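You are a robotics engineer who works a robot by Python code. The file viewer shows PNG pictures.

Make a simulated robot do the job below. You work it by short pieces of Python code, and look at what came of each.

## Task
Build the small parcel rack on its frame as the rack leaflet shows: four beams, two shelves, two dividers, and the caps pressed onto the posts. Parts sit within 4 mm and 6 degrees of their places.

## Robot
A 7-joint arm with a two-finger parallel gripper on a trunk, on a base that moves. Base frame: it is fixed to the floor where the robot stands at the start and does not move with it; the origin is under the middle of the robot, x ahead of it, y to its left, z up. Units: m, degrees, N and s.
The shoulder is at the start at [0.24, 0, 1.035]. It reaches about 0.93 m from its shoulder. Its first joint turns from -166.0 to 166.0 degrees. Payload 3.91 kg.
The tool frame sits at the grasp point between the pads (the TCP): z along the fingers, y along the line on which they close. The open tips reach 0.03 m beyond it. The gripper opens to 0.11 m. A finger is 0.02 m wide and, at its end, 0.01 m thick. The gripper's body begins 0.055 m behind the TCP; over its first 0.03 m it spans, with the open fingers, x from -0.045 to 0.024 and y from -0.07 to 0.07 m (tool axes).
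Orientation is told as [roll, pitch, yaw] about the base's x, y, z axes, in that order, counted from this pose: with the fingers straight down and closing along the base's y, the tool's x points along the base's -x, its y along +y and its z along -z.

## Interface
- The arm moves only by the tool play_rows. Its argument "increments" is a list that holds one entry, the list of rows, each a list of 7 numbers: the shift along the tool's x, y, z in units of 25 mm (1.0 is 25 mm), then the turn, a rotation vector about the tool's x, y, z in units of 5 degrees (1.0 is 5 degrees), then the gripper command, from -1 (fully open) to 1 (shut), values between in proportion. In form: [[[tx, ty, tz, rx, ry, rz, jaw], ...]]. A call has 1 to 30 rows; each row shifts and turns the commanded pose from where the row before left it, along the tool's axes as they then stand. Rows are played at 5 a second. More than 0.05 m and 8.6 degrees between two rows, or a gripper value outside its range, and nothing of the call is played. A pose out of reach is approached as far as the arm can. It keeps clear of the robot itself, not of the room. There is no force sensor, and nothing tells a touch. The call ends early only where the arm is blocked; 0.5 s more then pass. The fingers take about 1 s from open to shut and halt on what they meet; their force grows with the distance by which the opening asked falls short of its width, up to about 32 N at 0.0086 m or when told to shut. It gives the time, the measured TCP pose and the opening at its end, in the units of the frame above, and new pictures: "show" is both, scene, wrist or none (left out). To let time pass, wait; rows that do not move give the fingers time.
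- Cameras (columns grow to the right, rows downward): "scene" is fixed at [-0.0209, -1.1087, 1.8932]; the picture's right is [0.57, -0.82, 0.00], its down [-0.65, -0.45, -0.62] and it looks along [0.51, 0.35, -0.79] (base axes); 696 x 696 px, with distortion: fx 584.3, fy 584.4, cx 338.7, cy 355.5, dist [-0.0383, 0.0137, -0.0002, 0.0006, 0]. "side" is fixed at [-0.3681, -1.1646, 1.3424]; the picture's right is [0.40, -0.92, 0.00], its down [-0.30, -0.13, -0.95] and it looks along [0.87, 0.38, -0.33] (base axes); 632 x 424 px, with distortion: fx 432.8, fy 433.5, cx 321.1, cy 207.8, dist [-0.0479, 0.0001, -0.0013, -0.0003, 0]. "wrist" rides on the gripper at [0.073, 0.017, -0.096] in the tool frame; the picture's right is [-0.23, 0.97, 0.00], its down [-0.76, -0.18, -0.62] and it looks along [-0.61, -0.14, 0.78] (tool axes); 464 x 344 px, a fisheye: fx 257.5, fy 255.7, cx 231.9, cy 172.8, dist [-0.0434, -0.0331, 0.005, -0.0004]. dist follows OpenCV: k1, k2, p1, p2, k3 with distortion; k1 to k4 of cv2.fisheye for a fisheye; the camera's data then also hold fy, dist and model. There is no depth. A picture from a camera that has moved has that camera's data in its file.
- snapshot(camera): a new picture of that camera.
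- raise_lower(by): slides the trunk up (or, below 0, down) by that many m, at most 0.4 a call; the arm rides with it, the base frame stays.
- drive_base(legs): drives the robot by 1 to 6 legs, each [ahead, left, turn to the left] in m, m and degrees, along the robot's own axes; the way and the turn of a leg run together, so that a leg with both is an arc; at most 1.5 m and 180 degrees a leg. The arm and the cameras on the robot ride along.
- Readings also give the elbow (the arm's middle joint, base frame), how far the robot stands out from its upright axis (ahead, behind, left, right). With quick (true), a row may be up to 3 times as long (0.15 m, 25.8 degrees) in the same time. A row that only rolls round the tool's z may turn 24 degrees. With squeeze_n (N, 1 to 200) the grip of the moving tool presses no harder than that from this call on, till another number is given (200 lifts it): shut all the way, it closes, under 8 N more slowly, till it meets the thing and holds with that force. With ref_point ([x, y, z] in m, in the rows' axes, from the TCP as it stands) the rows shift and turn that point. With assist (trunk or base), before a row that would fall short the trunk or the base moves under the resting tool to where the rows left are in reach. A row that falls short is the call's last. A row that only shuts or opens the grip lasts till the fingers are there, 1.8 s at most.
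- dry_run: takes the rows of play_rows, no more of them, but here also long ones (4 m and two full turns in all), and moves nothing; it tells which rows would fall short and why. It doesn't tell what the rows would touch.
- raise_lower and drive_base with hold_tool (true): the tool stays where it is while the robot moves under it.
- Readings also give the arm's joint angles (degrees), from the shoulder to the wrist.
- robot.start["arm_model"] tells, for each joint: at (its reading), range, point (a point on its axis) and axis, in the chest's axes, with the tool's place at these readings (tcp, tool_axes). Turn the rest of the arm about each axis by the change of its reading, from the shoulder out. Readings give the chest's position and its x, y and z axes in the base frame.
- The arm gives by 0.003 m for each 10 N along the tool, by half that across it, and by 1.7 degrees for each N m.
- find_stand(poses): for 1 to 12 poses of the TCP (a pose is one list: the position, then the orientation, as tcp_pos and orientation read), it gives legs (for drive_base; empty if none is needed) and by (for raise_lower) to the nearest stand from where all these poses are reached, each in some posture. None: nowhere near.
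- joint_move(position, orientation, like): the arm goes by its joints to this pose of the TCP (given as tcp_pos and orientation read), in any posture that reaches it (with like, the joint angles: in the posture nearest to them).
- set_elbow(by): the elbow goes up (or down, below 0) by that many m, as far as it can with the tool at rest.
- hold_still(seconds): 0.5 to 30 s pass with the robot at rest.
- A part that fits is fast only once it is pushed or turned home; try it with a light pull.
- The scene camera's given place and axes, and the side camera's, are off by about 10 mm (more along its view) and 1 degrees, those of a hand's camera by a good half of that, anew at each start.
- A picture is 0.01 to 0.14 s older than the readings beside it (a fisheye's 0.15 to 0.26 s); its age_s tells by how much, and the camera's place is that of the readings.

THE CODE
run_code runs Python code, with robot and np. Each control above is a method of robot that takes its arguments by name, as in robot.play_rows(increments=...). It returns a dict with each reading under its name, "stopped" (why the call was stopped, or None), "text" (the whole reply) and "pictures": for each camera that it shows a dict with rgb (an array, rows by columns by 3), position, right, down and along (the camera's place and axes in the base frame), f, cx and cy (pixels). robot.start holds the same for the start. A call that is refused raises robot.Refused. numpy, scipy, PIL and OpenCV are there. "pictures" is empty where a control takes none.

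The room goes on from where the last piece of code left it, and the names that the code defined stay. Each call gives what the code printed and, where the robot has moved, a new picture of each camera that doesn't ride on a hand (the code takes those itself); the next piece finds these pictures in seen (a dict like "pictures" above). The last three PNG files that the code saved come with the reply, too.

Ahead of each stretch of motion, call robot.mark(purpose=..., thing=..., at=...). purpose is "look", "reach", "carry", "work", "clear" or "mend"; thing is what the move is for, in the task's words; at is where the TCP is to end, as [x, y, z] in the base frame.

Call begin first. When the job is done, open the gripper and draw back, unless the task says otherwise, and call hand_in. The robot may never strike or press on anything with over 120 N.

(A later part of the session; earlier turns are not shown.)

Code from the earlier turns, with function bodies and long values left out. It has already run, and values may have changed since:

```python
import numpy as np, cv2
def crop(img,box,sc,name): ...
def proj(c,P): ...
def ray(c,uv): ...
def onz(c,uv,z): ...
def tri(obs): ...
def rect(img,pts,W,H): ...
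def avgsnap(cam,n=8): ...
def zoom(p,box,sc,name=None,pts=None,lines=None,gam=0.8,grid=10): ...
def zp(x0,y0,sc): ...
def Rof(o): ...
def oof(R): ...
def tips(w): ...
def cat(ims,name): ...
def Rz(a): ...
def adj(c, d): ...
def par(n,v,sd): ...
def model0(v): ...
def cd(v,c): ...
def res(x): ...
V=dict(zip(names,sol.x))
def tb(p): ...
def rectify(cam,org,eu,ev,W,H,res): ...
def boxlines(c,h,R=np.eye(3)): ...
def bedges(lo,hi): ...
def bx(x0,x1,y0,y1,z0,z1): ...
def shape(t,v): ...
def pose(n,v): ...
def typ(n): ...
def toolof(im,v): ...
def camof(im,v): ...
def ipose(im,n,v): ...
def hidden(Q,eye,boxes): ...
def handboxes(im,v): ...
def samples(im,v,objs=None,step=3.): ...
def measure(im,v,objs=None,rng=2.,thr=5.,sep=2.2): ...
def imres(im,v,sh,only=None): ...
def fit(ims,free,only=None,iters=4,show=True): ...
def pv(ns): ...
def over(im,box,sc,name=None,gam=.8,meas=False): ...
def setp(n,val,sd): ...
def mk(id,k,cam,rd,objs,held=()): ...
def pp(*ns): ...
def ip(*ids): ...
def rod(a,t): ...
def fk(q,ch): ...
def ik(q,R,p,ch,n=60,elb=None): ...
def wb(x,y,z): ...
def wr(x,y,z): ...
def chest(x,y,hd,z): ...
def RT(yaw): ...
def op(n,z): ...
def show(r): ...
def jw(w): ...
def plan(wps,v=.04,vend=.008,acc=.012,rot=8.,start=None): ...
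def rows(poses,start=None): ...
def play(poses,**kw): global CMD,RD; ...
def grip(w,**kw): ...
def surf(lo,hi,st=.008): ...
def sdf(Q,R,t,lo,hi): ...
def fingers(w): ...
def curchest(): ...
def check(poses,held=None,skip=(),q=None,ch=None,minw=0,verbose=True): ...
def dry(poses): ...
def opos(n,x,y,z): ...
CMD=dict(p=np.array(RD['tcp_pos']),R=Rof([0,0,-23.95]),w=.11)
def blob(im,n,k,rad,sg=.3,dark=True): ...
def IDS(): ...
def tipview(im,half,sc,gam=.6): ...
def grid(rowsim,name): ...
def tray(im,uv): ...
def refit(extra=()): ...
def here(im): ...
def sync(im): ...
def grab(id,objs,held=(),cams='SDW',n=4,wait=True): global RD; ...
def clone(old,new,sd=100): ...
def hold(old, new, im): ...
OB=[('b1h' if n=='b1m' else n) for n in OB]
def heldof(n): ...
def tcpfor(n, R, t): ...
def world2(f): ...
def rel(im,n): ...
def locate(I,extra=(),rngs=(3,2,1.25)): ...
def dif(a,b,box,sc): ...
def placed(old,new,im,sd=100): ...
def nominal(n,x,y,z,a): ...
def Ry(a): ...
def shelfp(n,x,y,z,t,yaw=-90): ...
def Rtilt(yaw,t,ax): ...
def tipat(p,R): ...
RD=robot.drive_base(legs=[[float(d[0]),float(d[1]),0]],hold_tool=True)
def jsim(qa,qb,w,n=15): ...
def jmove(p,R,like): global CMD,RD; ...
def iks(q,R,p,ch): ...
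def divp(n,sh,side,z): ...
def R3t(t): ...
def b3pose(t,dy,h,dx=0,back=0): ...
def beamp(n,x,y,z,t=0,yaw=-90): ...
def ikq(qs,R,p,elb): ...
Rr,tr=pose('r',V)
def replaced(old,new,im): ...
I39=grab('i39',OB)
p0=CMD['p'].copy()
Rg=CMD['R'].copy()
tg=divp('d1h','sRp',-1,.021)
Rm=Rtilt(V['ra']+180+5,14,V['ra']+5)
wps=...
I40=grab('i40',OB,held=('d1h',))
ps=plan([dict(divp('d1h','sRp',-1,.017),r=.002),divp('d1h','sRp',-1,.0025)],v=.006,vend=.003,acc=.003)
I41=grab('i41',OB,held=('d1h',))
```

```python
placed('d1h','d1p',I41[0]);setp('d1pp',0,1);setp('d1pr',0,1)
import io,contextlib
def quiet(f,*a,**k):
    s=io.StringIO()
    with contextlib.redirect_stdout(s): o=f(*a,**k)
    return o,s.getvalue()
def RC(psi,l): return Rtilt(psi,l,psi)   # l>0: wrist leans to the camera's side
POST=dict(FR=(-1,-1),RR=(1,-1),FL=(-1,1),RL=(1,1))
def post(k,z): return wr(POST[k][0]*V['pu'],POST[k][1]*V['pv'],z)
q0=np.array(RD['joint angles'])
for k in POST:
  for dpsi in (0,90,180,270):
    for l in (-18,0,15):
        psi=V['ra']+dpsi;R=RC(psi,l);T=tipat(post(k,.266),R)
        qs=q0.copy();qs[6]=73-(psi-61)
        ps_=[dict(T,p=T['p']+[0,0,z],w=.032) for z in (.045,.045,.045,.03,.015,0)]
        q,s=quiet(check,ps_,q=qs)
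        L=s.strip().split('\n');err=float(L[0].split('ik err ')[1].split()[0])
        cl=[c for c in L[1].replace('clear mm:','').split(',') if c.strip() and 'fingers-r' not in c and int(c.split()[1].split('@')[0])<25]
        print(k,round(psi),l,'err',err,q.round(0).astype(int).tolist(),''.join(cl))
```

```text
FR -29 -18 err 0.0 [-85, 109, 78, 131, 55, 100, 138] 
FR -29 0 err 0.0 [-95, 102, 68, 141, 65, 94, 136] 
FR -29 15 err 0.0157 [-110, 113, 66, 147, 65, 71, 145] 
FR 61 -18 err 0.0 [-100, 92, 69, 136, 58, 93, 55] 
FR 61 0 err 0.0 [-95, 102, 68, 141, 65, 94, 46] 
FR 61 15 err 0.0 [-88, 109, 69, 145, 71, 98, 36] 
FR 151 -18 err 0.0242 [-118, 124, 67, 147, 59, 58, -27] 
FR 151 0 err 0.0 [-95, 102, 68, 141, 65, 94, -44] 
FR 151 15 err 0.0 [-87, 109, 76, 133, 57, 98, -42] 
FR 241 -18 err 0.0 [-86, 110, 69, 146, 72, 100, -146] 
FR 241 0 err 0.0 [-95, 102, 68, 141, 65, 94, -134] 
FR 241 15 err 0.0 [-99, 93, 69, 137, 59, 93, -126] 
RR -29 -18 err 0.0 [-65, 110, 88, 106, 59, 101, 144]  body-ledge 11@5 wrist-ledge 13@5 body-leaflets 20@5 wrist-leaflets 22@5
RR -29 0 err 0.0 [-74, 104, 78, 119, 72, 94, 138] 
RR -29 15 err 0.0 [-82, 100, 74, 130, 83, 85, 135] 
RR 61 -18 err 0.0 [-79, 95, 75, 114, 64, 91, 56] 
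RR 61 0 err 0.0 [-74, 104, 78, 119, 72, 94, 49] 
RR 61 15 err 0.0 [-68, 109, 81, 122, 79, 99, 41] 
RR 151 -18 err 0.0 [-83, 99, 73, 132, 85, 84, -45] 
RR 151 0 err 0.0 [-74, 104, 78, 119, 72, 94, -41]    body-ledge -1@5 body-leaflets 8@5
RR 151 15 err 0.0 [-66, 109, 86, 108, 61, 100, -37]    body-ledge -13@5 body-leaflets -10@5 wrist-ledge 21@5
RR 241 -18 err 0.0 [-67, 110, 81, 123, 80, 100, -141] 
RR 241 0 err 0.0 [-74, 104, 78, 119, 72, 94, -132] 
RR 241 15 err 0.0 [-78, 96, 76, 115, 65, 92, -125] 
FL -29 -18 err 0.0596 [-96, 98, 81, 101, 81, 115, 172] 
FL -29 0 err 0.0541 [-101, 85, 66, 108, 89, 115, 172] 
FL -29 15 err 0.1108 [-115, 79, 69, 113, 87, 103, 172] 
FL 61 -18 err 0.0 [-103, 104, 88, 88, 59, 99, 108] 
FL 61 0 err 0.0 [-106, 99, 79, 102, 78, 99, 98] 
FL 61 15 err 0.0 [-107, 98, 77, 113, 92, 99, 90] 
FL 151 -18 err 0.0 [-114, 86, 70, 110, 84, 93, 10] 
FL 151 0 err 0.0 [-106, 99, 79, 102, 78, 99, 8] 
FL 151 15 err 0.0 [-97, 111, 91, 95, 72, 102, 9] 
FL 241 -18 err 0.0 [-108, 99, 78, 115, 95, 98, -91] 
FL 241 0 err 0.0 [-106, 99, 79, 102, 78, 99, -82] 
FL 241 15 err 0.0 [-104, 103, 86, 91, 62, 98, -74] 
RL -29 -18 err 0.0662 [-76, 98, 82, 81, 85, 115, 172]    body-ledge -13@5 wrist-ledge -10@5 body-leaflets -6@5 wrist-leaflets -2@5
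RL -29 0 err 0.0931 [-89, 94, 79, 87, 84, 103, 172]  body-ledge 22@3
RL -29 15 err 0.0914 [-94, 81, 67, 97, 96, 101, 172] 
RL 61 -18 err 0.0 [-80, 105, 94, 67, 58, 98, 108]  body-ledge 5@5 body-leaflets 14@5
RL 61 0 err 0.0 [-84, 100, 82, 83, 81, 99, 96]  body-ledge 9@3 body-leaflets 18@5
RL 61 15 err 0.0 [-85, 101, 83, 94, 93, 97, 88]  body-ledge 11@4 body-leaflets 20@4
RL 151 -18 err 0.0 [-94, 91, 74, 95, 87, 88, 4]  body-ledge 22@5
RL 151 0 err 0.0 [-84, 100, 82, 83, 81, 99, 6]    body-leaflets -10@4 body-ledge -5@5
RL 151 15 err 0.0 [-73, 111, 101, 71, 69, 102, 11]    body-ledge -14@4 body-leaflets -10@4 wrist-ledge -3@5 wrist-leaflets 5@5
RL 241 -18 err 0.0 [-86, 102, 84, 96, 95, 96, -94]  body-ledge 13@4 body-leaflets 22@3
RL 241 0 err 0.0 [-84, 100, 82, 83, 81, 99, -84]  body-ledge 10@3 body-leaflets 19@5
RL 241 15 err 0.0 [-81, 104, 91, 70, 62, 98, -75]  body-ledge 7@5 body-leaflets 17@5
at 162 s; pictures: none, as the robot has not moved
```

```python
def short(s,lim=32,drop=()):
    L=s.strip().split('\n');err=float(L[0].split('ik err ')[1].split()[0])
    cl=[c.split('@')[0] for c in L[1].replace('clear mm:','').split(',') if c.strip() and not any(d in c for d in drop) and int(c.split()[1].split('@')[0])<lim]
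    return ('ERR %.3f '%err if err>.001 else '')+''.join(cl)+' '+L[0].split('elbow')[1]
for n,opts,elbs in (('c2',[(90,0),(90,8),(90,15),(90,22),(180,0),(180,10),(180,18),(180,-15)],(1.16,1.21,1.25)),('c3',[(90,0),(90,12),(180,-18),(180,-24),(0,12)],(1.16,)),('c4',[(0,12),(0,18)],(1.15,)),('c1',[(180,-20),(90,-20),(270,-20)],(1.12,))):
  print(n,tb(opos(n,0,0,0)).round(3))
  for dpsi,l in opts:
    for elb in elbs:
        psi=V[n+'a']+dpsi;R=RC(psi,l);T=tipat(opos(n,0,0,.005),R);T['w']=.052
        qs=np.array([-40,95,110,120,100,65,90-psi]) if n!='c1' else np.array([-120,80,100,100,100,80,130-psi])
        q=ikq(qs,R,T['p'],elb)
        q,s=quiet(check,[T],q=q,skip=(n,))
        print(' ',round(psi),l,elb,q.round(0).astype(int).tolist(),short(s,drop=('fingers-bench',)))
```

```text
c2 [ 0.134 -0.776  0.78 ]
  57 0 1.16 [-58, 93, 117, 134, 107, 69, 22]    forearm-r -23 forearm-d1p 7 forearm-b4p 20 forearm-sRp 26  [ 0.03 -0.46  1.16]
  57 0 1.21 [-54, 102, 121, 134, 104, 60, 19]    forearm-r -5 forearm-d1p 24  [ 0.05 -0.48  1.21]
  57 0 1.25 [-49, 109, 126, 134, 102, 52, 17]  forearm-r 11  [ 0.07 -0.51  1.25]
  57 8 1.16 [-52, 94, 117, 134, 109, 76, 15]    forearm-r -14 forearm-d1p 7 forearm-b4p 31  [ 0.06 -0.48  1.16]
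  57 8 1.21 [-48, 102, 122, 134, 106, 67, 12]  forearm-r 9  [ 0.08 -0.51  1.21]
  57 8 1.25 [-43, 109, 127, 134, 104, 59, 9]  forearm-r 29  [ 0.09 -0.53  1.25]
  57 15 1.16 [-47, 94, 118, 134, 110, 82, 10]    forearm-r -5 forearm-d1p 8  [ 0.09 -0.51  1.16]
  57 15 1.21 [-42, 102, 123, 134, 107, 73, 6]  forearm-r 23  [ 0.1  -0.53  1.21]
  57 15 1.25 [-37, 109, 128, 134, 104, 65, 4]   [ 0.11 -0.56  1.25]
  57 22 1.16 [-41, 94, 120, 132, 110, 88, 5]  forearm-r 7 forearm-d1p 15 elbow-d1p 26  [ 0.11 -0.54  1.16]
  57 22 1.21 [-35, 102, 125, 132, 106, 78, 2]   [ 0.12 -0.57  1.21]
  57 22 1.25 [-30, 109, 130, 132, 103, 70, -1]   [ 0.13 -0.6   1.25]
  147 0 1.16 [-58, 93, 117, 134, 107, 69, -68]    forearm-r -23 forearm-d1p 7 forearm-b4p 20 forearm-sRp 26  [ 0.03 -0.46  1.16]
  147 0 1.21 [-54, 102, 121, 134, 104, 60, -71]    forearm-r -5 forearm-d1p 24  [ 0.05 -0.48  1.21]
  147 0 1.25 [-49, 109, 126, 134, 102, 52, -73]  forearm-r 11  [ 0.07 -0.51  1.25]
  147 10 1.16 [-54, 93, 116, 127, 94, 72, -61]    forearm-d1p -6 forearm-r -2 forearm-sRp 27  [ 0.05 -0.47  1.16]
  147 10 1.21 [-50, 102, 121, 127, 89, 63, -62]  forearm-r 18 forearm-d1p 24  [ 0.07 -0.5   1.21]
  147 10 1.25 [-45, 109, 126, 127, 85, 55, -61]  forearm-r 27  [ 0.08 -0.52  1.25]
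  147 18 1.16 [-51, 93, 116, 121, 85, 76, -56]    forearm-d1p -8 forearm-r 2 forearm-sRp 26  [ 0.07 -0.49  1.16]
  147 18 1.21 [-46, 102, 122, 121, 79, 66, -55]  forearm-r 5 forearm-d1p 27  [ 0.09 -0.51  1.21]
  147 18 1.25 [-41, 109, 128, 121, 73, 58, -53]  forearm-r 13  [ 0.1  -0.54  1.25]
  147 -15 1.16 [-63, 94, 122, 143, 131, 65, -81]    forearm-r -29 forearm-b4p 12 forearm-sRp 24  [ 0.01 -0.44  1.16]
  147 -15 1.21 [-57, 102, 126, 143, 131, 57, -88]    forearm-r -20 forearm-b4p 28  [ 0.03 -0.47  1.21]
  147 -15 1.25 [-51, 109, 131, 143, 132, 51, -95]    forearm-r -6  [ 0.05 -0.49  1.25]
c3 [ 0.339 -0.964  0.78 ]
  43 0 1.16 [-17, 93, 114, 85, 84, 67, 47]  body-box 9 forearm-ledge 26  [ 0.17 -0.67  1.16]
  43 12 1.16 [-11, 93, 115, 84, 92, 75, 40]  body-box 16  [ 0.18 -0.71  1.16]
  133 -18 1.16 [-25, 93, 115, 101, 109, 55, -61]  body-box 21  [ 0.16 -0.63  1.16]
  133 -24 1.16 [-26, 93, 116, 106, 119, 53, -69]  forearm-r 27 elbow-d1p 30  [ 0.15 -0.62  1.16]
  -47 12 1.16 [-23, 93, 114, 96, 100, 59, 125]   [ 0.16 -0.64  1.16]
c4 [ 0.379 -1.08   0.78 ]
  -15 12 1.15 [1, 92, 115, 70, 92, 65, 97]  body-box 21 wrist-cubby 31  [ 0.18 -0.79  1.15]
  -15 18 1.15 [1, 92, 115, 75, 101, 65, 89]  body-box 31  [ 0.18 -0.78  1.15]
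c1 [ 0.062 -0.248  0.78 ]
  139 -20 1.12 [-115, 86, 108, 87, 77, 58, 51]   [-0.3  -0.41  1.12]
  49 -20 1.12 [-94, 86, 110, 61, 71, 87, 143]   [-0.18 -0.39  1.12]
  229 -20 1.12 [-113, 86, 109, 103, 118, 65, -72]  body-r 3 wrist-r 15 forearm-r 15 forearm-b4p 25 wrist-b4p 25 body-b1p 30  [-0.29 -0.41  1.12]
at 162 s; pictures: none, as the robot has not moved
```

```python
def jcheck(qa,qb,w,n=9,**k):
    for s,j in zip(np.linspace(0,1,n),jsim(qa,qb,w,n)):
        q,t=quiet(check,[j],q=qa+(qb-qa)*s,**k);print('  ',(Rr.T@(j['p']-tr)).round(3),short(t,45))
pc=CMD['p']+[0,0,.004];Rc=CMD['R']
gR=RC(V['c2a']+90,20);G=tipat(opos('c2',0,0,.0055),gR);G['w']=.052
B=dict(G,p=G['p']+[0,0,.035])
qb=ikq([-35,110,128,132,103,70,0],gR,B['p'],1.315);print(qb.round(0))
for ax,ay,az in ((.02,-.27,.31),(.02,-.29,.25),(.01,-.29,.2)):
    A=dict(p=wr(ax,ay,az),R=gR,w=.052)
    ps=plan([dict(p=pc+[0,0,.055],R=Rc,w=.052,r=.025),dict(p=wr(.02,-.24,.365),R=RC(85,8),w=.052,r=.07),A],start=dict(p=pc,R=Rc,w=.052))
    qa=check(ps);jcheck(qa,qb,.052)
check(plan([G],start=B,v=.012,vend=.005),q=qb)
```

```text
[-28. 120. 131. 135.  95.  61.   2.]
rows 16 ik err 0.0000 q end [-54. 112.  76. 131.  72. 104.  22.] min [-99.  93.  61. 126.  63.  90. -29.] max [-54. 112.  76. 132.  79. 104.  22.] elbow [ 0.04 -0.5   1.3 ]
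  clear mm: fingers-d1p 23@0, fingers-sRp 37@0
   [ 0.02 -0.27  0.31]   [ 0.04 -0.5   1.3 ]
   [ 0.026 -0.282  0.275]   [ 0.06 -0.51  1.29]
   [ 0.029 -0.292  0.241]   [ 0.07 -0.53  1.29]
   [ 0.029 -0.298  0.207]   [ 0.08 -0.54  1.28]
   [ 0.026 -0.301  0.175]   [ 0.09 -0.55  1.28]
   [ 0.021 -0.3    0.145]   [ 0.1  -0.56  1.28]
   [ 0.015 -0.296  0.117]   [ 0.1  -0.57  1.28]
   [ 0.008 -0.289  0.091]   [ 0.11 -0.58  1.29]
   [-0.001 -0.28   0.069]    fingers-c2 26 fingers-bench 37  [ 0.11 -0.6   1.29]
rows 16 ik err 0.0000 q end [-49. 108.  85. 133.  79. 100.  16.] min [-99.  93.  61. 127.  64.  90. -29.] max [-49. 110.  85. 133.  79. 102.  16.] elbow [ 0.07 -0.52  1.27]
  clear mm: fingers-d1p 23@0, fingers-sRp 36@0
   [ 0.02 -0.29  0.25]   [ 0.07 -0.52  1.27]
   [ 0.021 -0.298  0.223]   [ 0.08 -0.53  1.28]
   [ 0.02  -0.304  0.196]   [ 0.09 -0.54  1.28]
   [ 0.018 -0.307  0.171]   [ 0.09 -0.55  1.28]
   [ 0.015 -0.306  0.147]   [ 0.1  -0.56  1.28]
   [ 0.011 -0.303  0.124]   [ 0.11 -0.57  1.28]
   [ 0.007 -0.298  0.103]   [ 0.11 -0.57  1.28]
   [ 0.003 -0.29   0.085]   [ 0.11 -0.58  1.28]
   [-0.001 -0.28   0.069]    fingers-c2 26 fingers-bench 37  [ 0.11 -0.6   1.29]
rows 16 ik err 0.0000 q end [-47. 105.  92. 136.  86.  97.  12.] min [-99.  93.  61. 127.  64.  90. -29.] max [-47. 109.  92. 136.  86. 102.  12.] elbow [ 0.08 -0.52  1.24]
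  clear mm: fingers-d1p 23@0, fingers-sRp 37@0
   [ 0.01 -0.29  0.2 ]   [ 0.08 -0.52  1.24]
   [ 0.009 -0.297  0.179]   [ 0.09 -0.53  1.25]
   [ 0.007 -0.301  0.16 ]   [ 0.09 -0.54  1.26]
   [ 0.005 -0.303  0.141]   [ 0.1  -0.55  1.27]
   [ 0.003 -0.302  0.123]   [ 0.1  -0.56  1.27]
   [ 0.001 -0.299  0.107]   [ 0.11 -0.57  1.27]
   [-0.    -0.294  0.093]   [ 0.11 -0.58  1.27]
   [-0.001 -0.288  0.08 ]    fingers-c2 36  [ 0.11 -0.58  1.28]
   [-0.001 -0.28   0.069]    fingers-c2 26 fingers-bench 37  [ 0.11 -0.6   1.29]
rows 4 ik err 0.0000 q end [-32. 109. 129. 133. 103.  68.   1.] min [-33. 109. 127. 133.  99.  66.   1.] max [-32. 115. 129. 135. 103.  69.   2.] elbow [ 0.13 -0.59  1.25]
  clear mm: fingers-bench 2@3, fingers-c2 10@3
at 162 s; pictures: none, as the robot has not moved
```

```python
A=dict(p=wr(.02,-.27,.32),R=gR,w=.052)
ps=plan([dict(p=pc+[0,0,.06],R=Rc,w=.052,r=.025),dict(p=wr(.02,-.22,.365),R=RC(85,8),w=.052,r=.06),A],start=dict(p=pc,R=Rc,w=.052))
qa=check(ps)
rel_=[dict(p=pc,R=Rc,w=.052)];dry(rel_+ps)
robot.mark(purpose='clear',thing='upper divider',at=[float(x) for x in pc+[0,0,.06]])
play(rel_)
robot.mark(purpose='reach',thing='cap for the rear right post',at=[float(x) for x in G['p']])
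play(ps)
jcheck(np.array(RD['joint angles']),qb,.052)
assert RD['stopped'] is None
jmove(B['p'],gR,qb)
I42=grab('i42',OB)
locate(I42,['c2x','c2y','c2a']+pp('d1p'))
rel(I42[0],'d1p')
over(I42[2],(0,0,464,344),2,'w.png');over(I42[0],(230,190,500,500),3,'s.png');over(I42[1],(230,80,450,310),4,'d.png')
```

```text
rows 16 ik err 0.0000 q end [-54. 113.  75. 130.  71. 104.  23.] min [-99.  93.  60. 126.  64.  90. -29.] max [-54. 113.  75. 132.  79. 104.  23.] elbow [ 0.04 -0.5   1.3 ]
  clear mm: fingers-d1p 23@0, fingers-sRp 37@0
dry: every row is in reach
rows 1 t 163.3 stopped None tcp [0.6343, -0.6854, 1.0856] [0.1, 17.7, 151.0] w 0.0523 | err mm [-0.2 -1.   1.2] deg [-0.01 -0.3   0.28] | q [-100.0, 92.2, 67.8, 133.7, 81.5, 88.9, -29.8] elbow(bench) [-0.212 -0.391  1.18 ] chest z 1.1538
rows 16 t 167.0 stopped None tcp [0.5567, -0.8762, 1.0996] [-0.4, -20.0, 56.7] w 0.0523 | err mm [ 0.9 -0.3 -0.6] deg [-0.21 -0.31  0.04] | q [-53.6, 111.2, 74.8, 130.7, 71.7, 105.8, 21.5] elbow(bench) [ 0.043 -0.502  1.296] chest z 1.1558
   [ 0.02  -0.27   0.319]   [ 0.04 -0.5   1.3 ]
   [ 0.026 -0.283  0.283]   [ 0.06 -0.51  1.29]
   [ 0.029 -0.293  0.247]   [ 0.07 -0.53  1.29]
   [ 0.029 -0.3    0.213]   [ 0.08 -0.54  1.28]
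   [ 0.026 -0.302  0.18 ]   [ 0.09 -0.55  1.28]
   [ 0.022 -0.301  0.148]   [ 0.1  -0.56  1.28]
   [ 0.015 -0.297  0.119]   [ 0.11 -0.57  1.28]
   [ 0.007 -0.289  0.093]   [ 0.11 -0.58  1.29]
   [-0.001 -0.278  0.07 ]    fingers-c2 27 fingers-bench 39  [ 0.11 -0.59  1.29]
None 169.2 err [ 0.3 -0.8 -0.5] [-0.17 -0.45  0.01] [-28.6, 119.2, 130.6, 135.4, 96.4, 61.8, 1.1] [ 0.114 -0.615  1.313] [0.1689, -0.6731, 1.1555]
mount [ 0.0701  0.0182 -0.098 ] [-0.2264  0.974  -0.0023] [-0.6061 -0.139   0.7833]
n 696 rms 0.62
i42_0 -0.0013±0.0004, i42_1 0.0008±0.0006, i42_2 0.0003±0.0005, i42_3 0.0020±0.1119, i42_4 0.0072±0.1107, i42_5 0.0272±0.1107, c2x 0.5383±0.0004, c2y -0.8661±0.0005, c2a -33.9293±1.1109, d1px 0.6397±0.0009, d1py -0.6867±0.0007, d1pa -29.1585±0.6738, d1pz 1.0131±0.0012, d1pr -0.4247±0.4920, d1pp -0.5125±0.8794
true-cmd [-0.8 -0.3 -0.2] [-0.17 -0.44  0.03]
d1p in rack frame mm [  0.8 -64.  232.9] rpy [-0.42 -0.51  0.08]
at 170 s; pictures: scene, side, w.png, s.png, d.png
```

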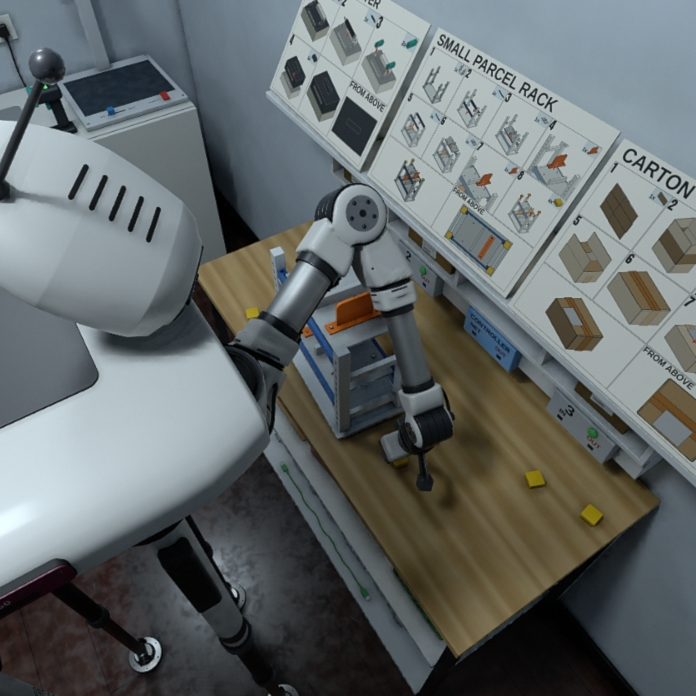

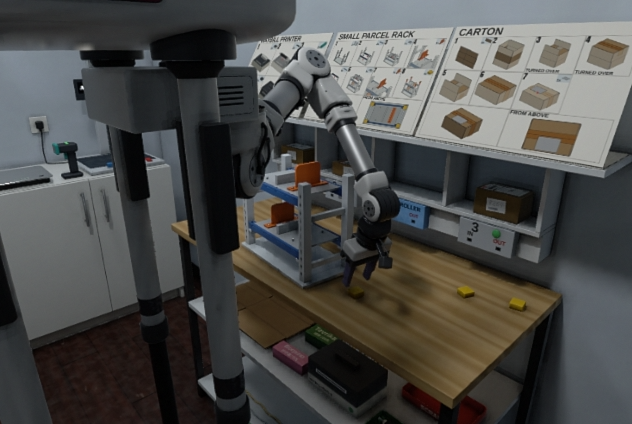

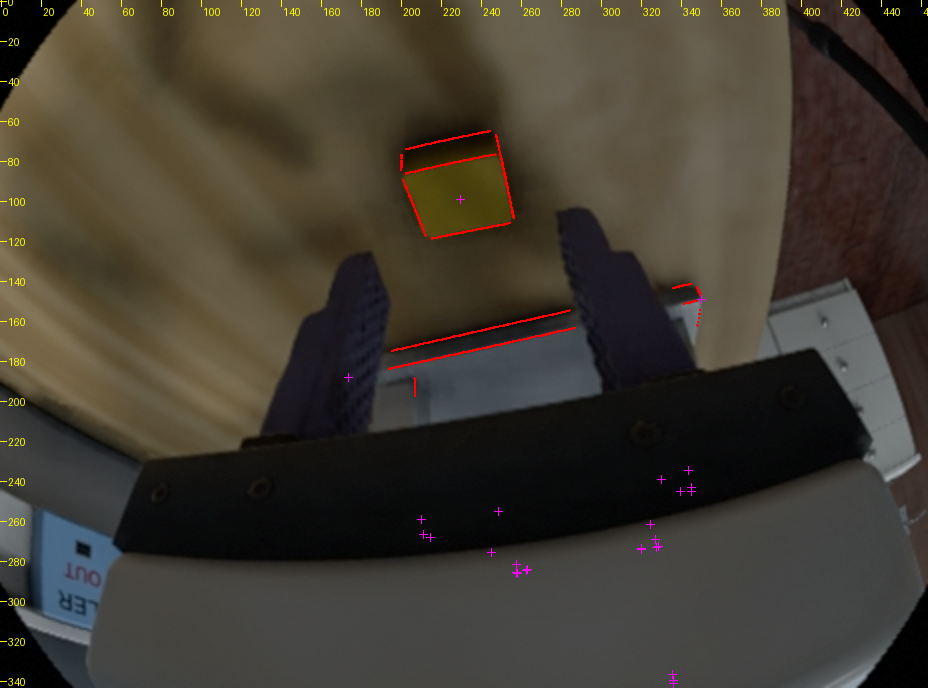

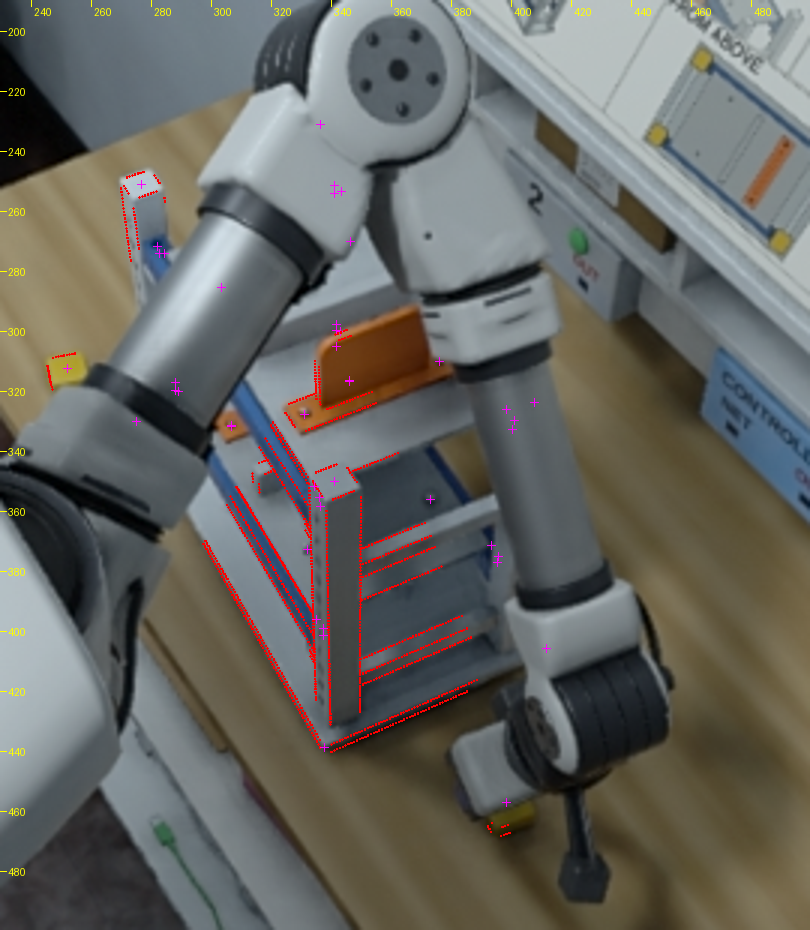

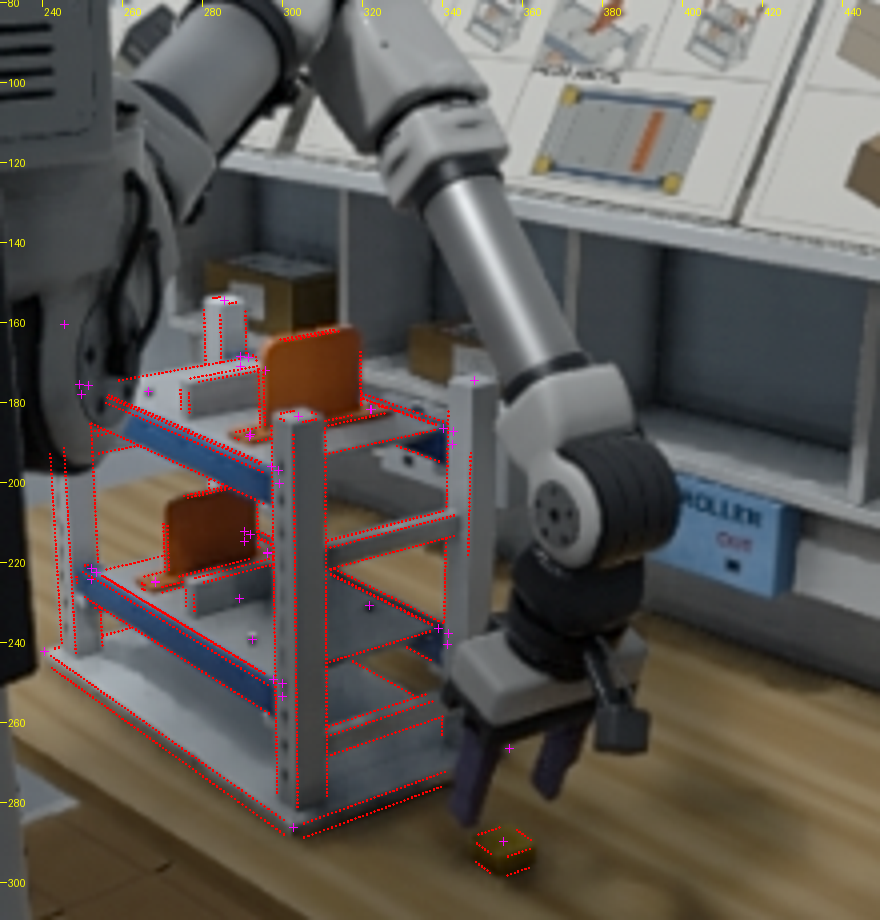

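```python
replaced('d1h','d1p',I41[0]);setp('d1pp',0,.3);setp('d1pr',0,.3)
def capgrasp(n,dpsi,l,w=.052):
    psi=V[n+'a']+dpsi;R=RC(psi,l)
    return dict(tipat(opos(n,0,0,.0055)+Rz(psi)@[.0026*l/20,0,0],R),w=w)
sync(I42[2])
G=capgrasp('c2',90,20)
ps=plan([dict(G,p=G['p']+[0,0,.018],r=.008),G],v=.012,vend=.004,acc=.005);check(ps)
play(ps)
I43=grab('i43',OB)
locate(I43,['c2x','c2y','c2a','cw','ch'])
over(I43[2],(132,30,332,200),4,'w.png');over(I43[1],(320,230,410,320),8,'d.png')
```

```text
sync [-0.8 -0.3 -0.2] [-0.17 -0.44  0.03]
rows 4 ik err 0.0000 q end [-32. 109. 130. 133. 104.  68.   1.] min [-33. 109. 127. 133.  99.  67.   1.] max [-32. 114. 130. 135. 104.  69.   2.] elbow [ 0.13 -0.59  1.25]
  clear mm: fingers-bench 2@3, fingers-c2 10@3
rows 4 t 170.9 stopped None tcp [0.5347, -0.8718, 0.815] [0.6, -19.9, 55.9] w 0.0523 | err mm [0.7 0.7 1.1] deg [0.23 0.52 0.03] | q [-31.8, 109.6, 129.8, 132.7, 102.8, 67.8, 1.8] elbow(bench) [ 0.126 -0.587  1.255] chest z 1.1542
mount [ 0.0709  0.0183 -0.0963] [-0.2276  0.9737  0.0021] [-0.607  -0.1436  0.7817]
n 604 rms 0.58
i43_0 -0.0000±0.0009, i43_1 -0.0001±0.0009, i43_2 0.0000±0.0006, i43_3 0.0201±0.1168, i43_4 0.0001±0.1195, i43_5 -0.0059±0.1197, c2x 0.5391±0.0010, c2y -0.8652±0.0009, c2a -33.9474±1.3033, cw 0.0156±0.0001, ch 0.0134±0.0002
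true-cmd [0.7 0.5 1.1] [0.31 0.6  0.06]
at 171 s; pictures: scene, side, w.png, d.png
```

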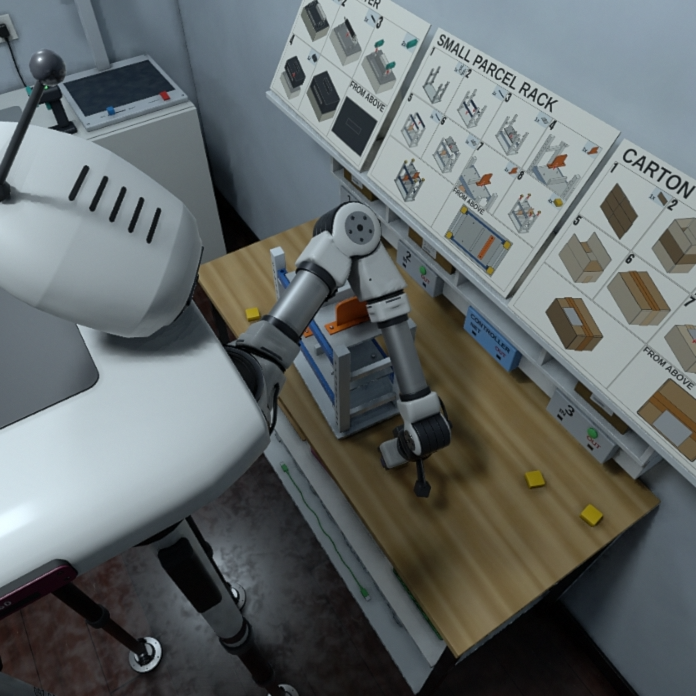

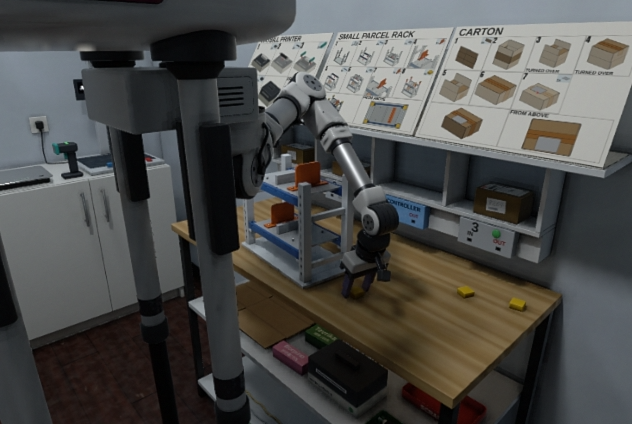

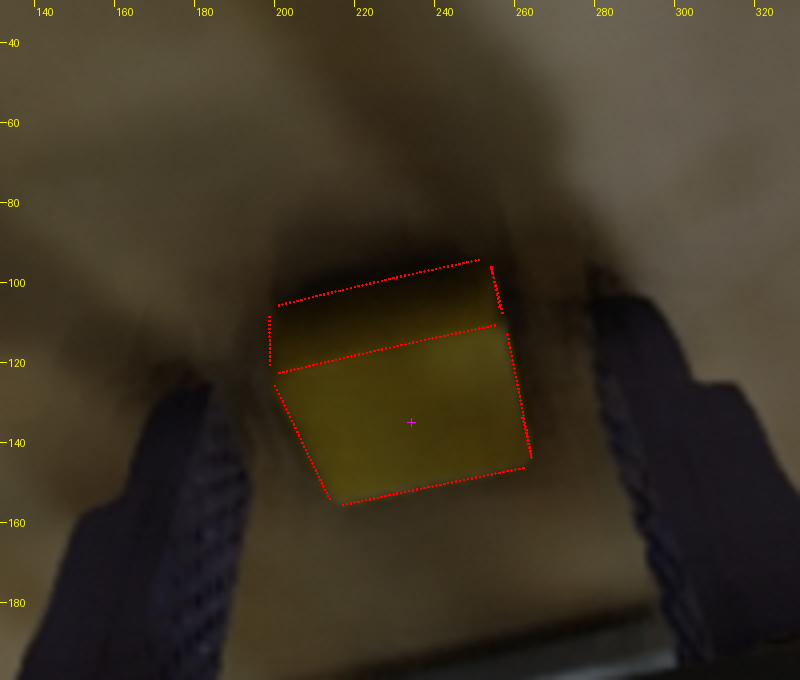

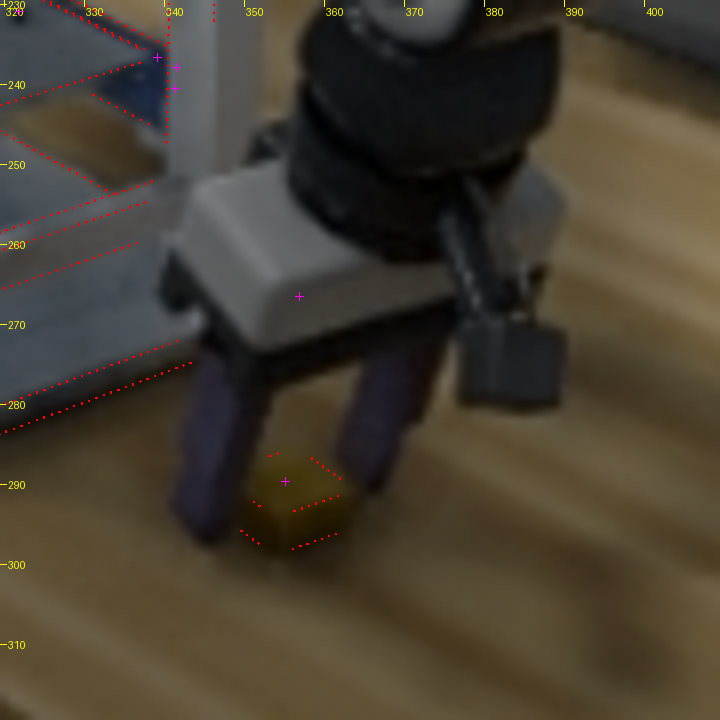

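```python
grip(0)
hold('c2','c2h',I43[2]); OB[OB.index('c2')]='c2h'
pv(pp('c2h'));print(RD['grip_width'])
sync(I43[2])
def capp(n,k,z,dpsi,dx=0,dy=0):
    # held cap n with its underside z above the top of post k; hand yaw about ra+dpsi
    best=None
    for a in (0,90,180,270):
        T=tcpfor(n,Rz(V['ra']+a),post(k,V['ph']+z)+Rr@[dx,dy,0]);y=T['R'][:,1]
        d=y@(RT(V['ra']+dpsi)[:,1])
        if best is None or d>best[0]: best=(d,T)
    return dict(best[1],w=0)
p0=CMD['p'].copy();Rg=CMD['R'].copy()
tg=capp('c2h','RR',.005,90);print((Rr.T@(tg['p']-tr)).round(4))
wps=[dict(p=p0+[0,0,.06],R=Rg,w=0,r=.03),
     dict(p=wr(.05,-.24,.345),R=tg['R'],w=0,r=.05),
     dict(p=tg['p']+[0,0,.032],R=tg['R'],w=0,r=.022),
     tg]
ps=plan(wps,vend=.005);check(ps,held=heldof('c2h'),minw=.031);dry(ps)
```

```text
rows 1 t 172.3 stopped None tcp [0.5347, -0.8719, 0.8151] [0.7, -19.9, 55.9] w 0.0308 | err mm [0.7 0.6 1.2] deg [0.29 0.6  0.07] | q [-31.8, 109.7, 129.8, 132.7, 102.8, 67.7, 1.8] elbow(bench) [ 0.126 -0.587  1.255] chest z 1.1541
c2hx -0.0043±0.0000, c2hy -0.0003±0.0000, c2ha -89.8470±0.0000, c2hz -0.0355±0.0000, c2hr -19.9184±0.0000, c2hp -0.6567±0.0000
0.0308
sync [0.7 0.5 1.1] [0.31 0.6  0.06]
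[ 0.07   -0.1579  0.3135]
rows 13 ik err 0.0000 q end [-66. 112.  80. 122.  79. 103.  40.] min [-66. 111.  76. 120.  71.  69.   3.] max [-33. 114. 127. 137. 100. 105.  40.] elbow [-0.01 -0.46  1.29]
  clear mm: held-r 5@12, fingers-r 9@12, held-bench 16@0, fingers-bench 19@0, body-ledge 39@12
dry: every row is in reach
at 172 s; pictures: scene, side
```

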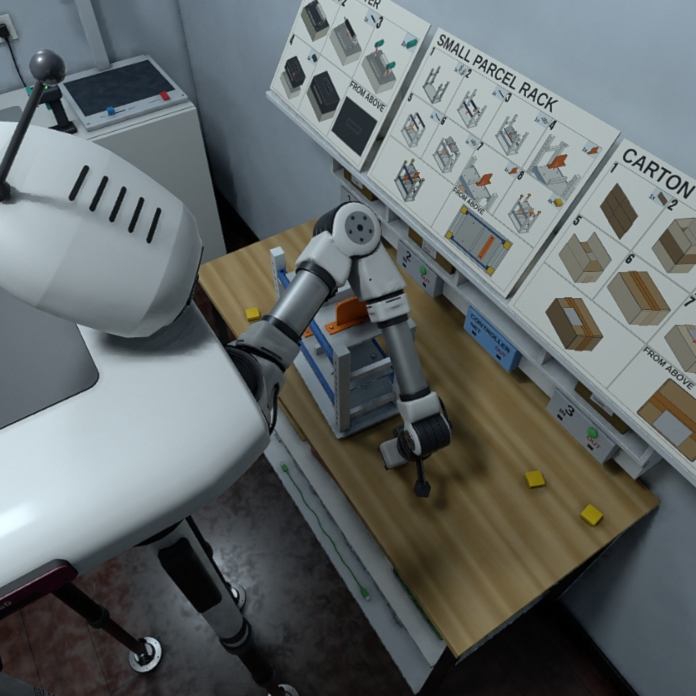

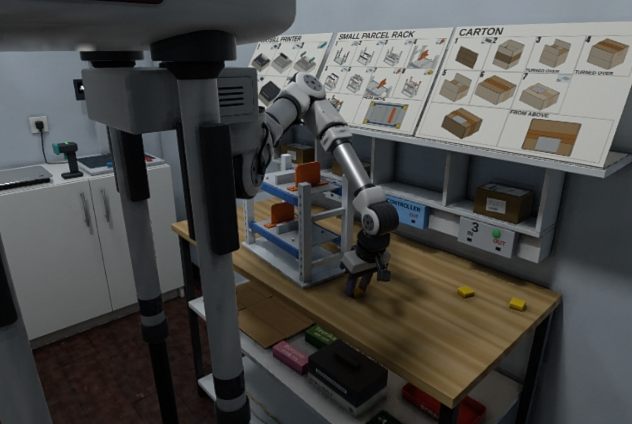

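```python
def cappri(n):
    a=round(V[n+'a']/90)*90
    setp(n+'y',0,.0003);setp(n+'a',a,.3)
    if abs(a)==90: setp(n+'p',0,.3);setp(n+'r',V[n+'r'],.6)
    else: setp(n+'r',0,.3);setp(n+'p',V[n+'p'],.6)
    setp(n+'x',V[n+'x'],.001);setp(n+'z',V[n+'z'],.001)
cappri('c2h')
tg=capp('c2h','RR',.005,90)
wps=[dict(p=p0+[0,0,.06],R=Rg,w=0,r=.03),
     dict(p=wr(.05,-.24,.345),R=tg['R'],w=0,r=.05),
     dict(p=tg['p']+[0,0,.032],R=tg['R'],w=0,r=.022),
     tg]
ps=plan(wps,vend=.005)
robot.mark(purpose='carry',thing='cap for the rear right post',at=[float(x) for x in capp('c2h','RR',-.01,90)['p']])
play(ps)
I44=grab('i44',OB,held=('c2h',))
locate(I44,pp('c2h'))
rel(I44[0],'c2h')
over(I44[2],(132,30,332,230),4,'w.png');over(I44[1],(310,130,390,210),9,'d.png');over(I44[0],(370,270,450,360),9,'s.png')
```

```text
rows 13 t 175.3 stopped None tcp [0.6533, -0.8027, 1.0928] [-0.3, -19.8, 60.5] w 0.0308 | err mm [-0.8 -0.3 -1. ] deg [-0.24 -0.19 -0.36] | q [-66.9, 113.1, 80.7, 122.6, 78.5, 100.1, 40.1] elbow(bench) [-0.022 -0.46   1.305] chest z 1.1558
mount [ 0.0722  0.0187 -0.097 ] [-2.295e-01  9.734e-01  2.000e-04] [-0.6082 -0.1437  0.7807]
n 1476 rms 0.5
i44_0 -0.0001±0.0002, i44_1 0.0010±0.0002, i44_2 -0.0004±0.0002, i44_3 0.1418±0.0628, i44_4 0.0618±0.0533, i44_5 0.1557±0.0553, c2hx -0.0046±0.0003, c2hy 0.0002±0.0002, c2ha -89.9345±0.2818, c2hz -0.0352±0.0005, c2hr -20.1362±0.4384, c2hp -0.0566±0.2885
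true-cmd [-1.   0.4 -1.2] [-0.32 -0.11 -0.14]
c2h in rack frame mm [  68.7 -150.5  277.7] rpy [-0.44 -0.33 -0.09]
at 176 s; pictures: scene, side, w.png, d.png, s.png
```

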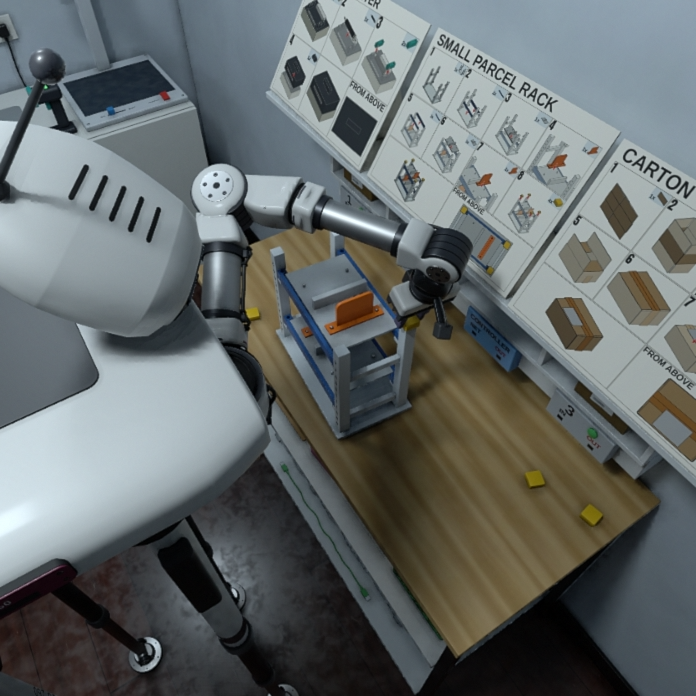

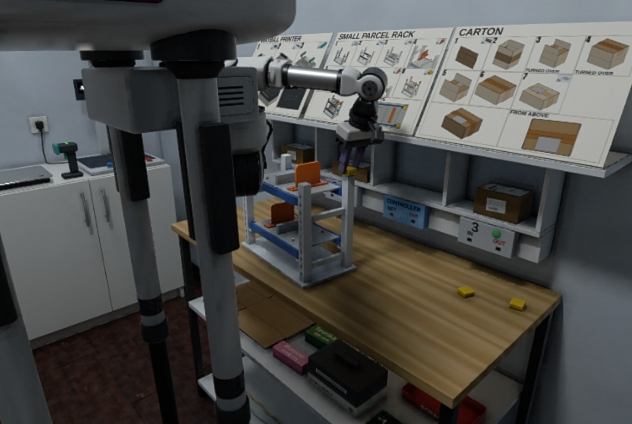

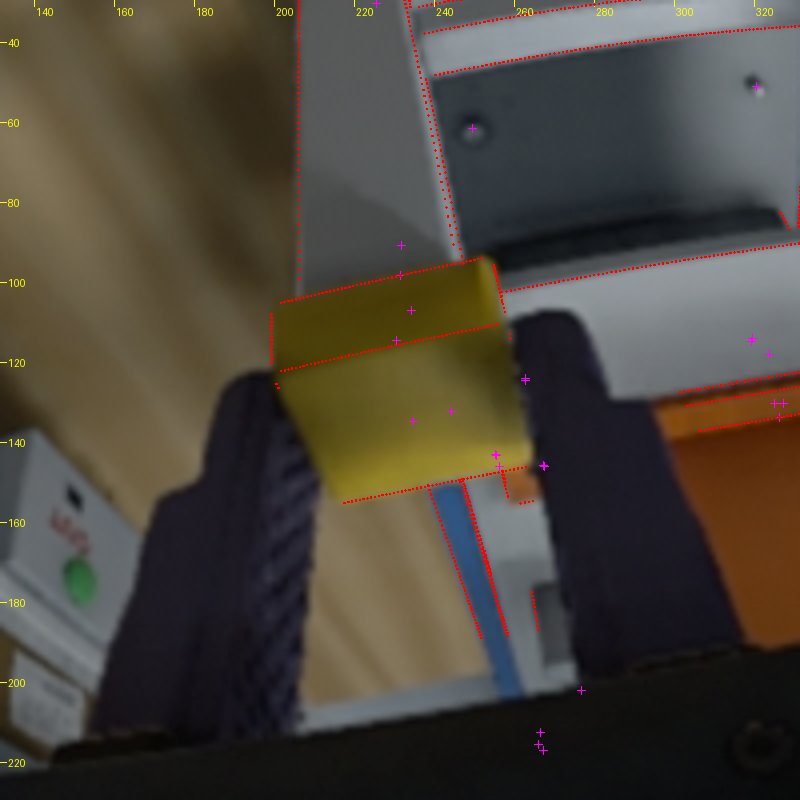

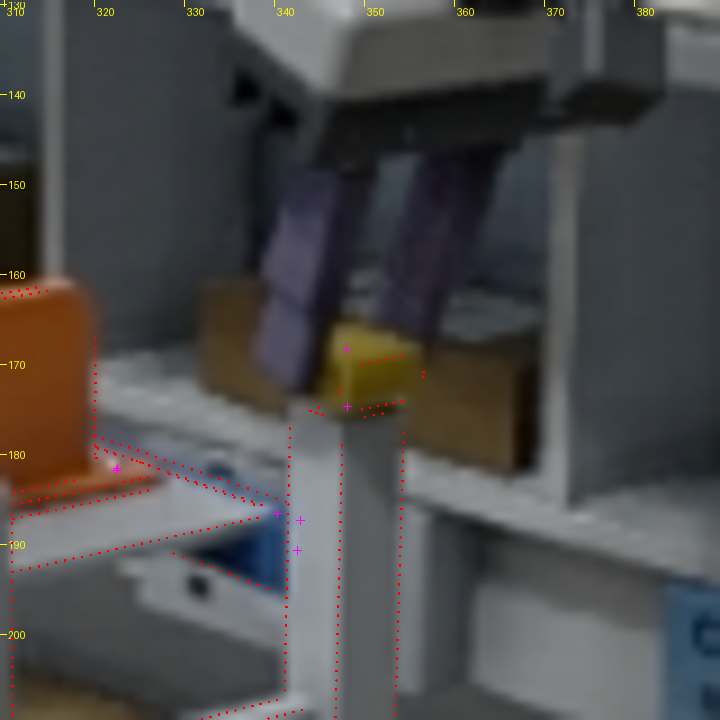

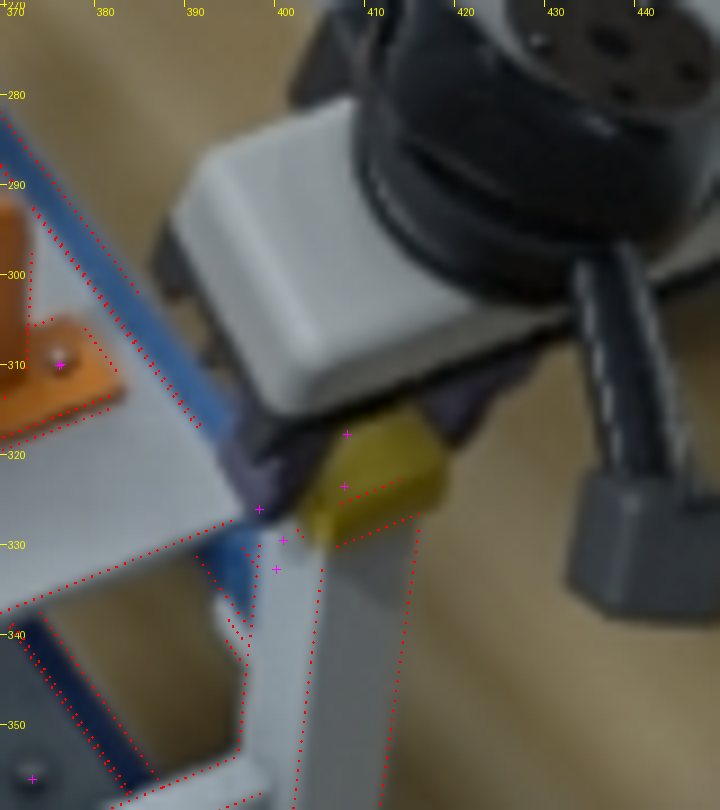

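```python
sync(I44[0])
ps=plan([dict(capp('c2h','RR',.0015,90),r=.001),capp('c2h','RR',-.008,90)],v=.004,vend=.002,acc=.002)
print(len(ps));play(ps)
I45=grab('i45',OB,held=('c2h',))
locate(I45,pp('c2h'))
rel(I45[0],'c2h')
over(I45[2],(132,30,332,230),4,'w.png');over(I45[1],(310,130,390,210),9,'d.png');over(I45[0],(370,270,450,360),9,'s.png')
```

```text
sync [-1.   0.4 -1.2] [-0.32 -0.11 -0.14]
4
rows 4 t 176.9 stopped None tcp [0.6538, -0.8019, 1.0815] [0.1, -20.5, 60.6] w 0.0308 | err mm [-0.6  0.4  0.9] deg [ 0.33 -0.16 -0.08] | q [-66.0, 112.7, 82.8, 122.9, 79.8, 99.6, 39.3] elbow(bench) [-0.017 -0.459  1.299] chest z 1.1558
mount [ 0.0717  0.0154 -0.0964] [-2.292e-01  9.734e-01  3.000e-04] [-0.6063 -0.143   0.7822]
n 1449 rms 0.5
i45_0 0.0009±0.0002, i45_1 0.0003±0.0002, i45_2 -0.0018±0.0001, i45_3 0.0307±0.0629, i45_4 0.0607±0.0551, i45_5 0.1804±0.0626, c2hx -0.0046±0.0003, c2hy 0.0002±0.0002, c2ha -89.9275±0.2842, c2hz -0.0351±0.0005, c2hr -20.2513±0.4285, c2hp -0.0885±0.2886
true-cmd [ 0.2  0.7 -0.7] [ 0.36 -0.1   0.1 ]
c2h in rack frame mm [  69.6 -149.   265.1] rpy [0.25 0.05 0.1 ]
at 177 s; pictures: scene, side, w.png, d.png, s.png
```

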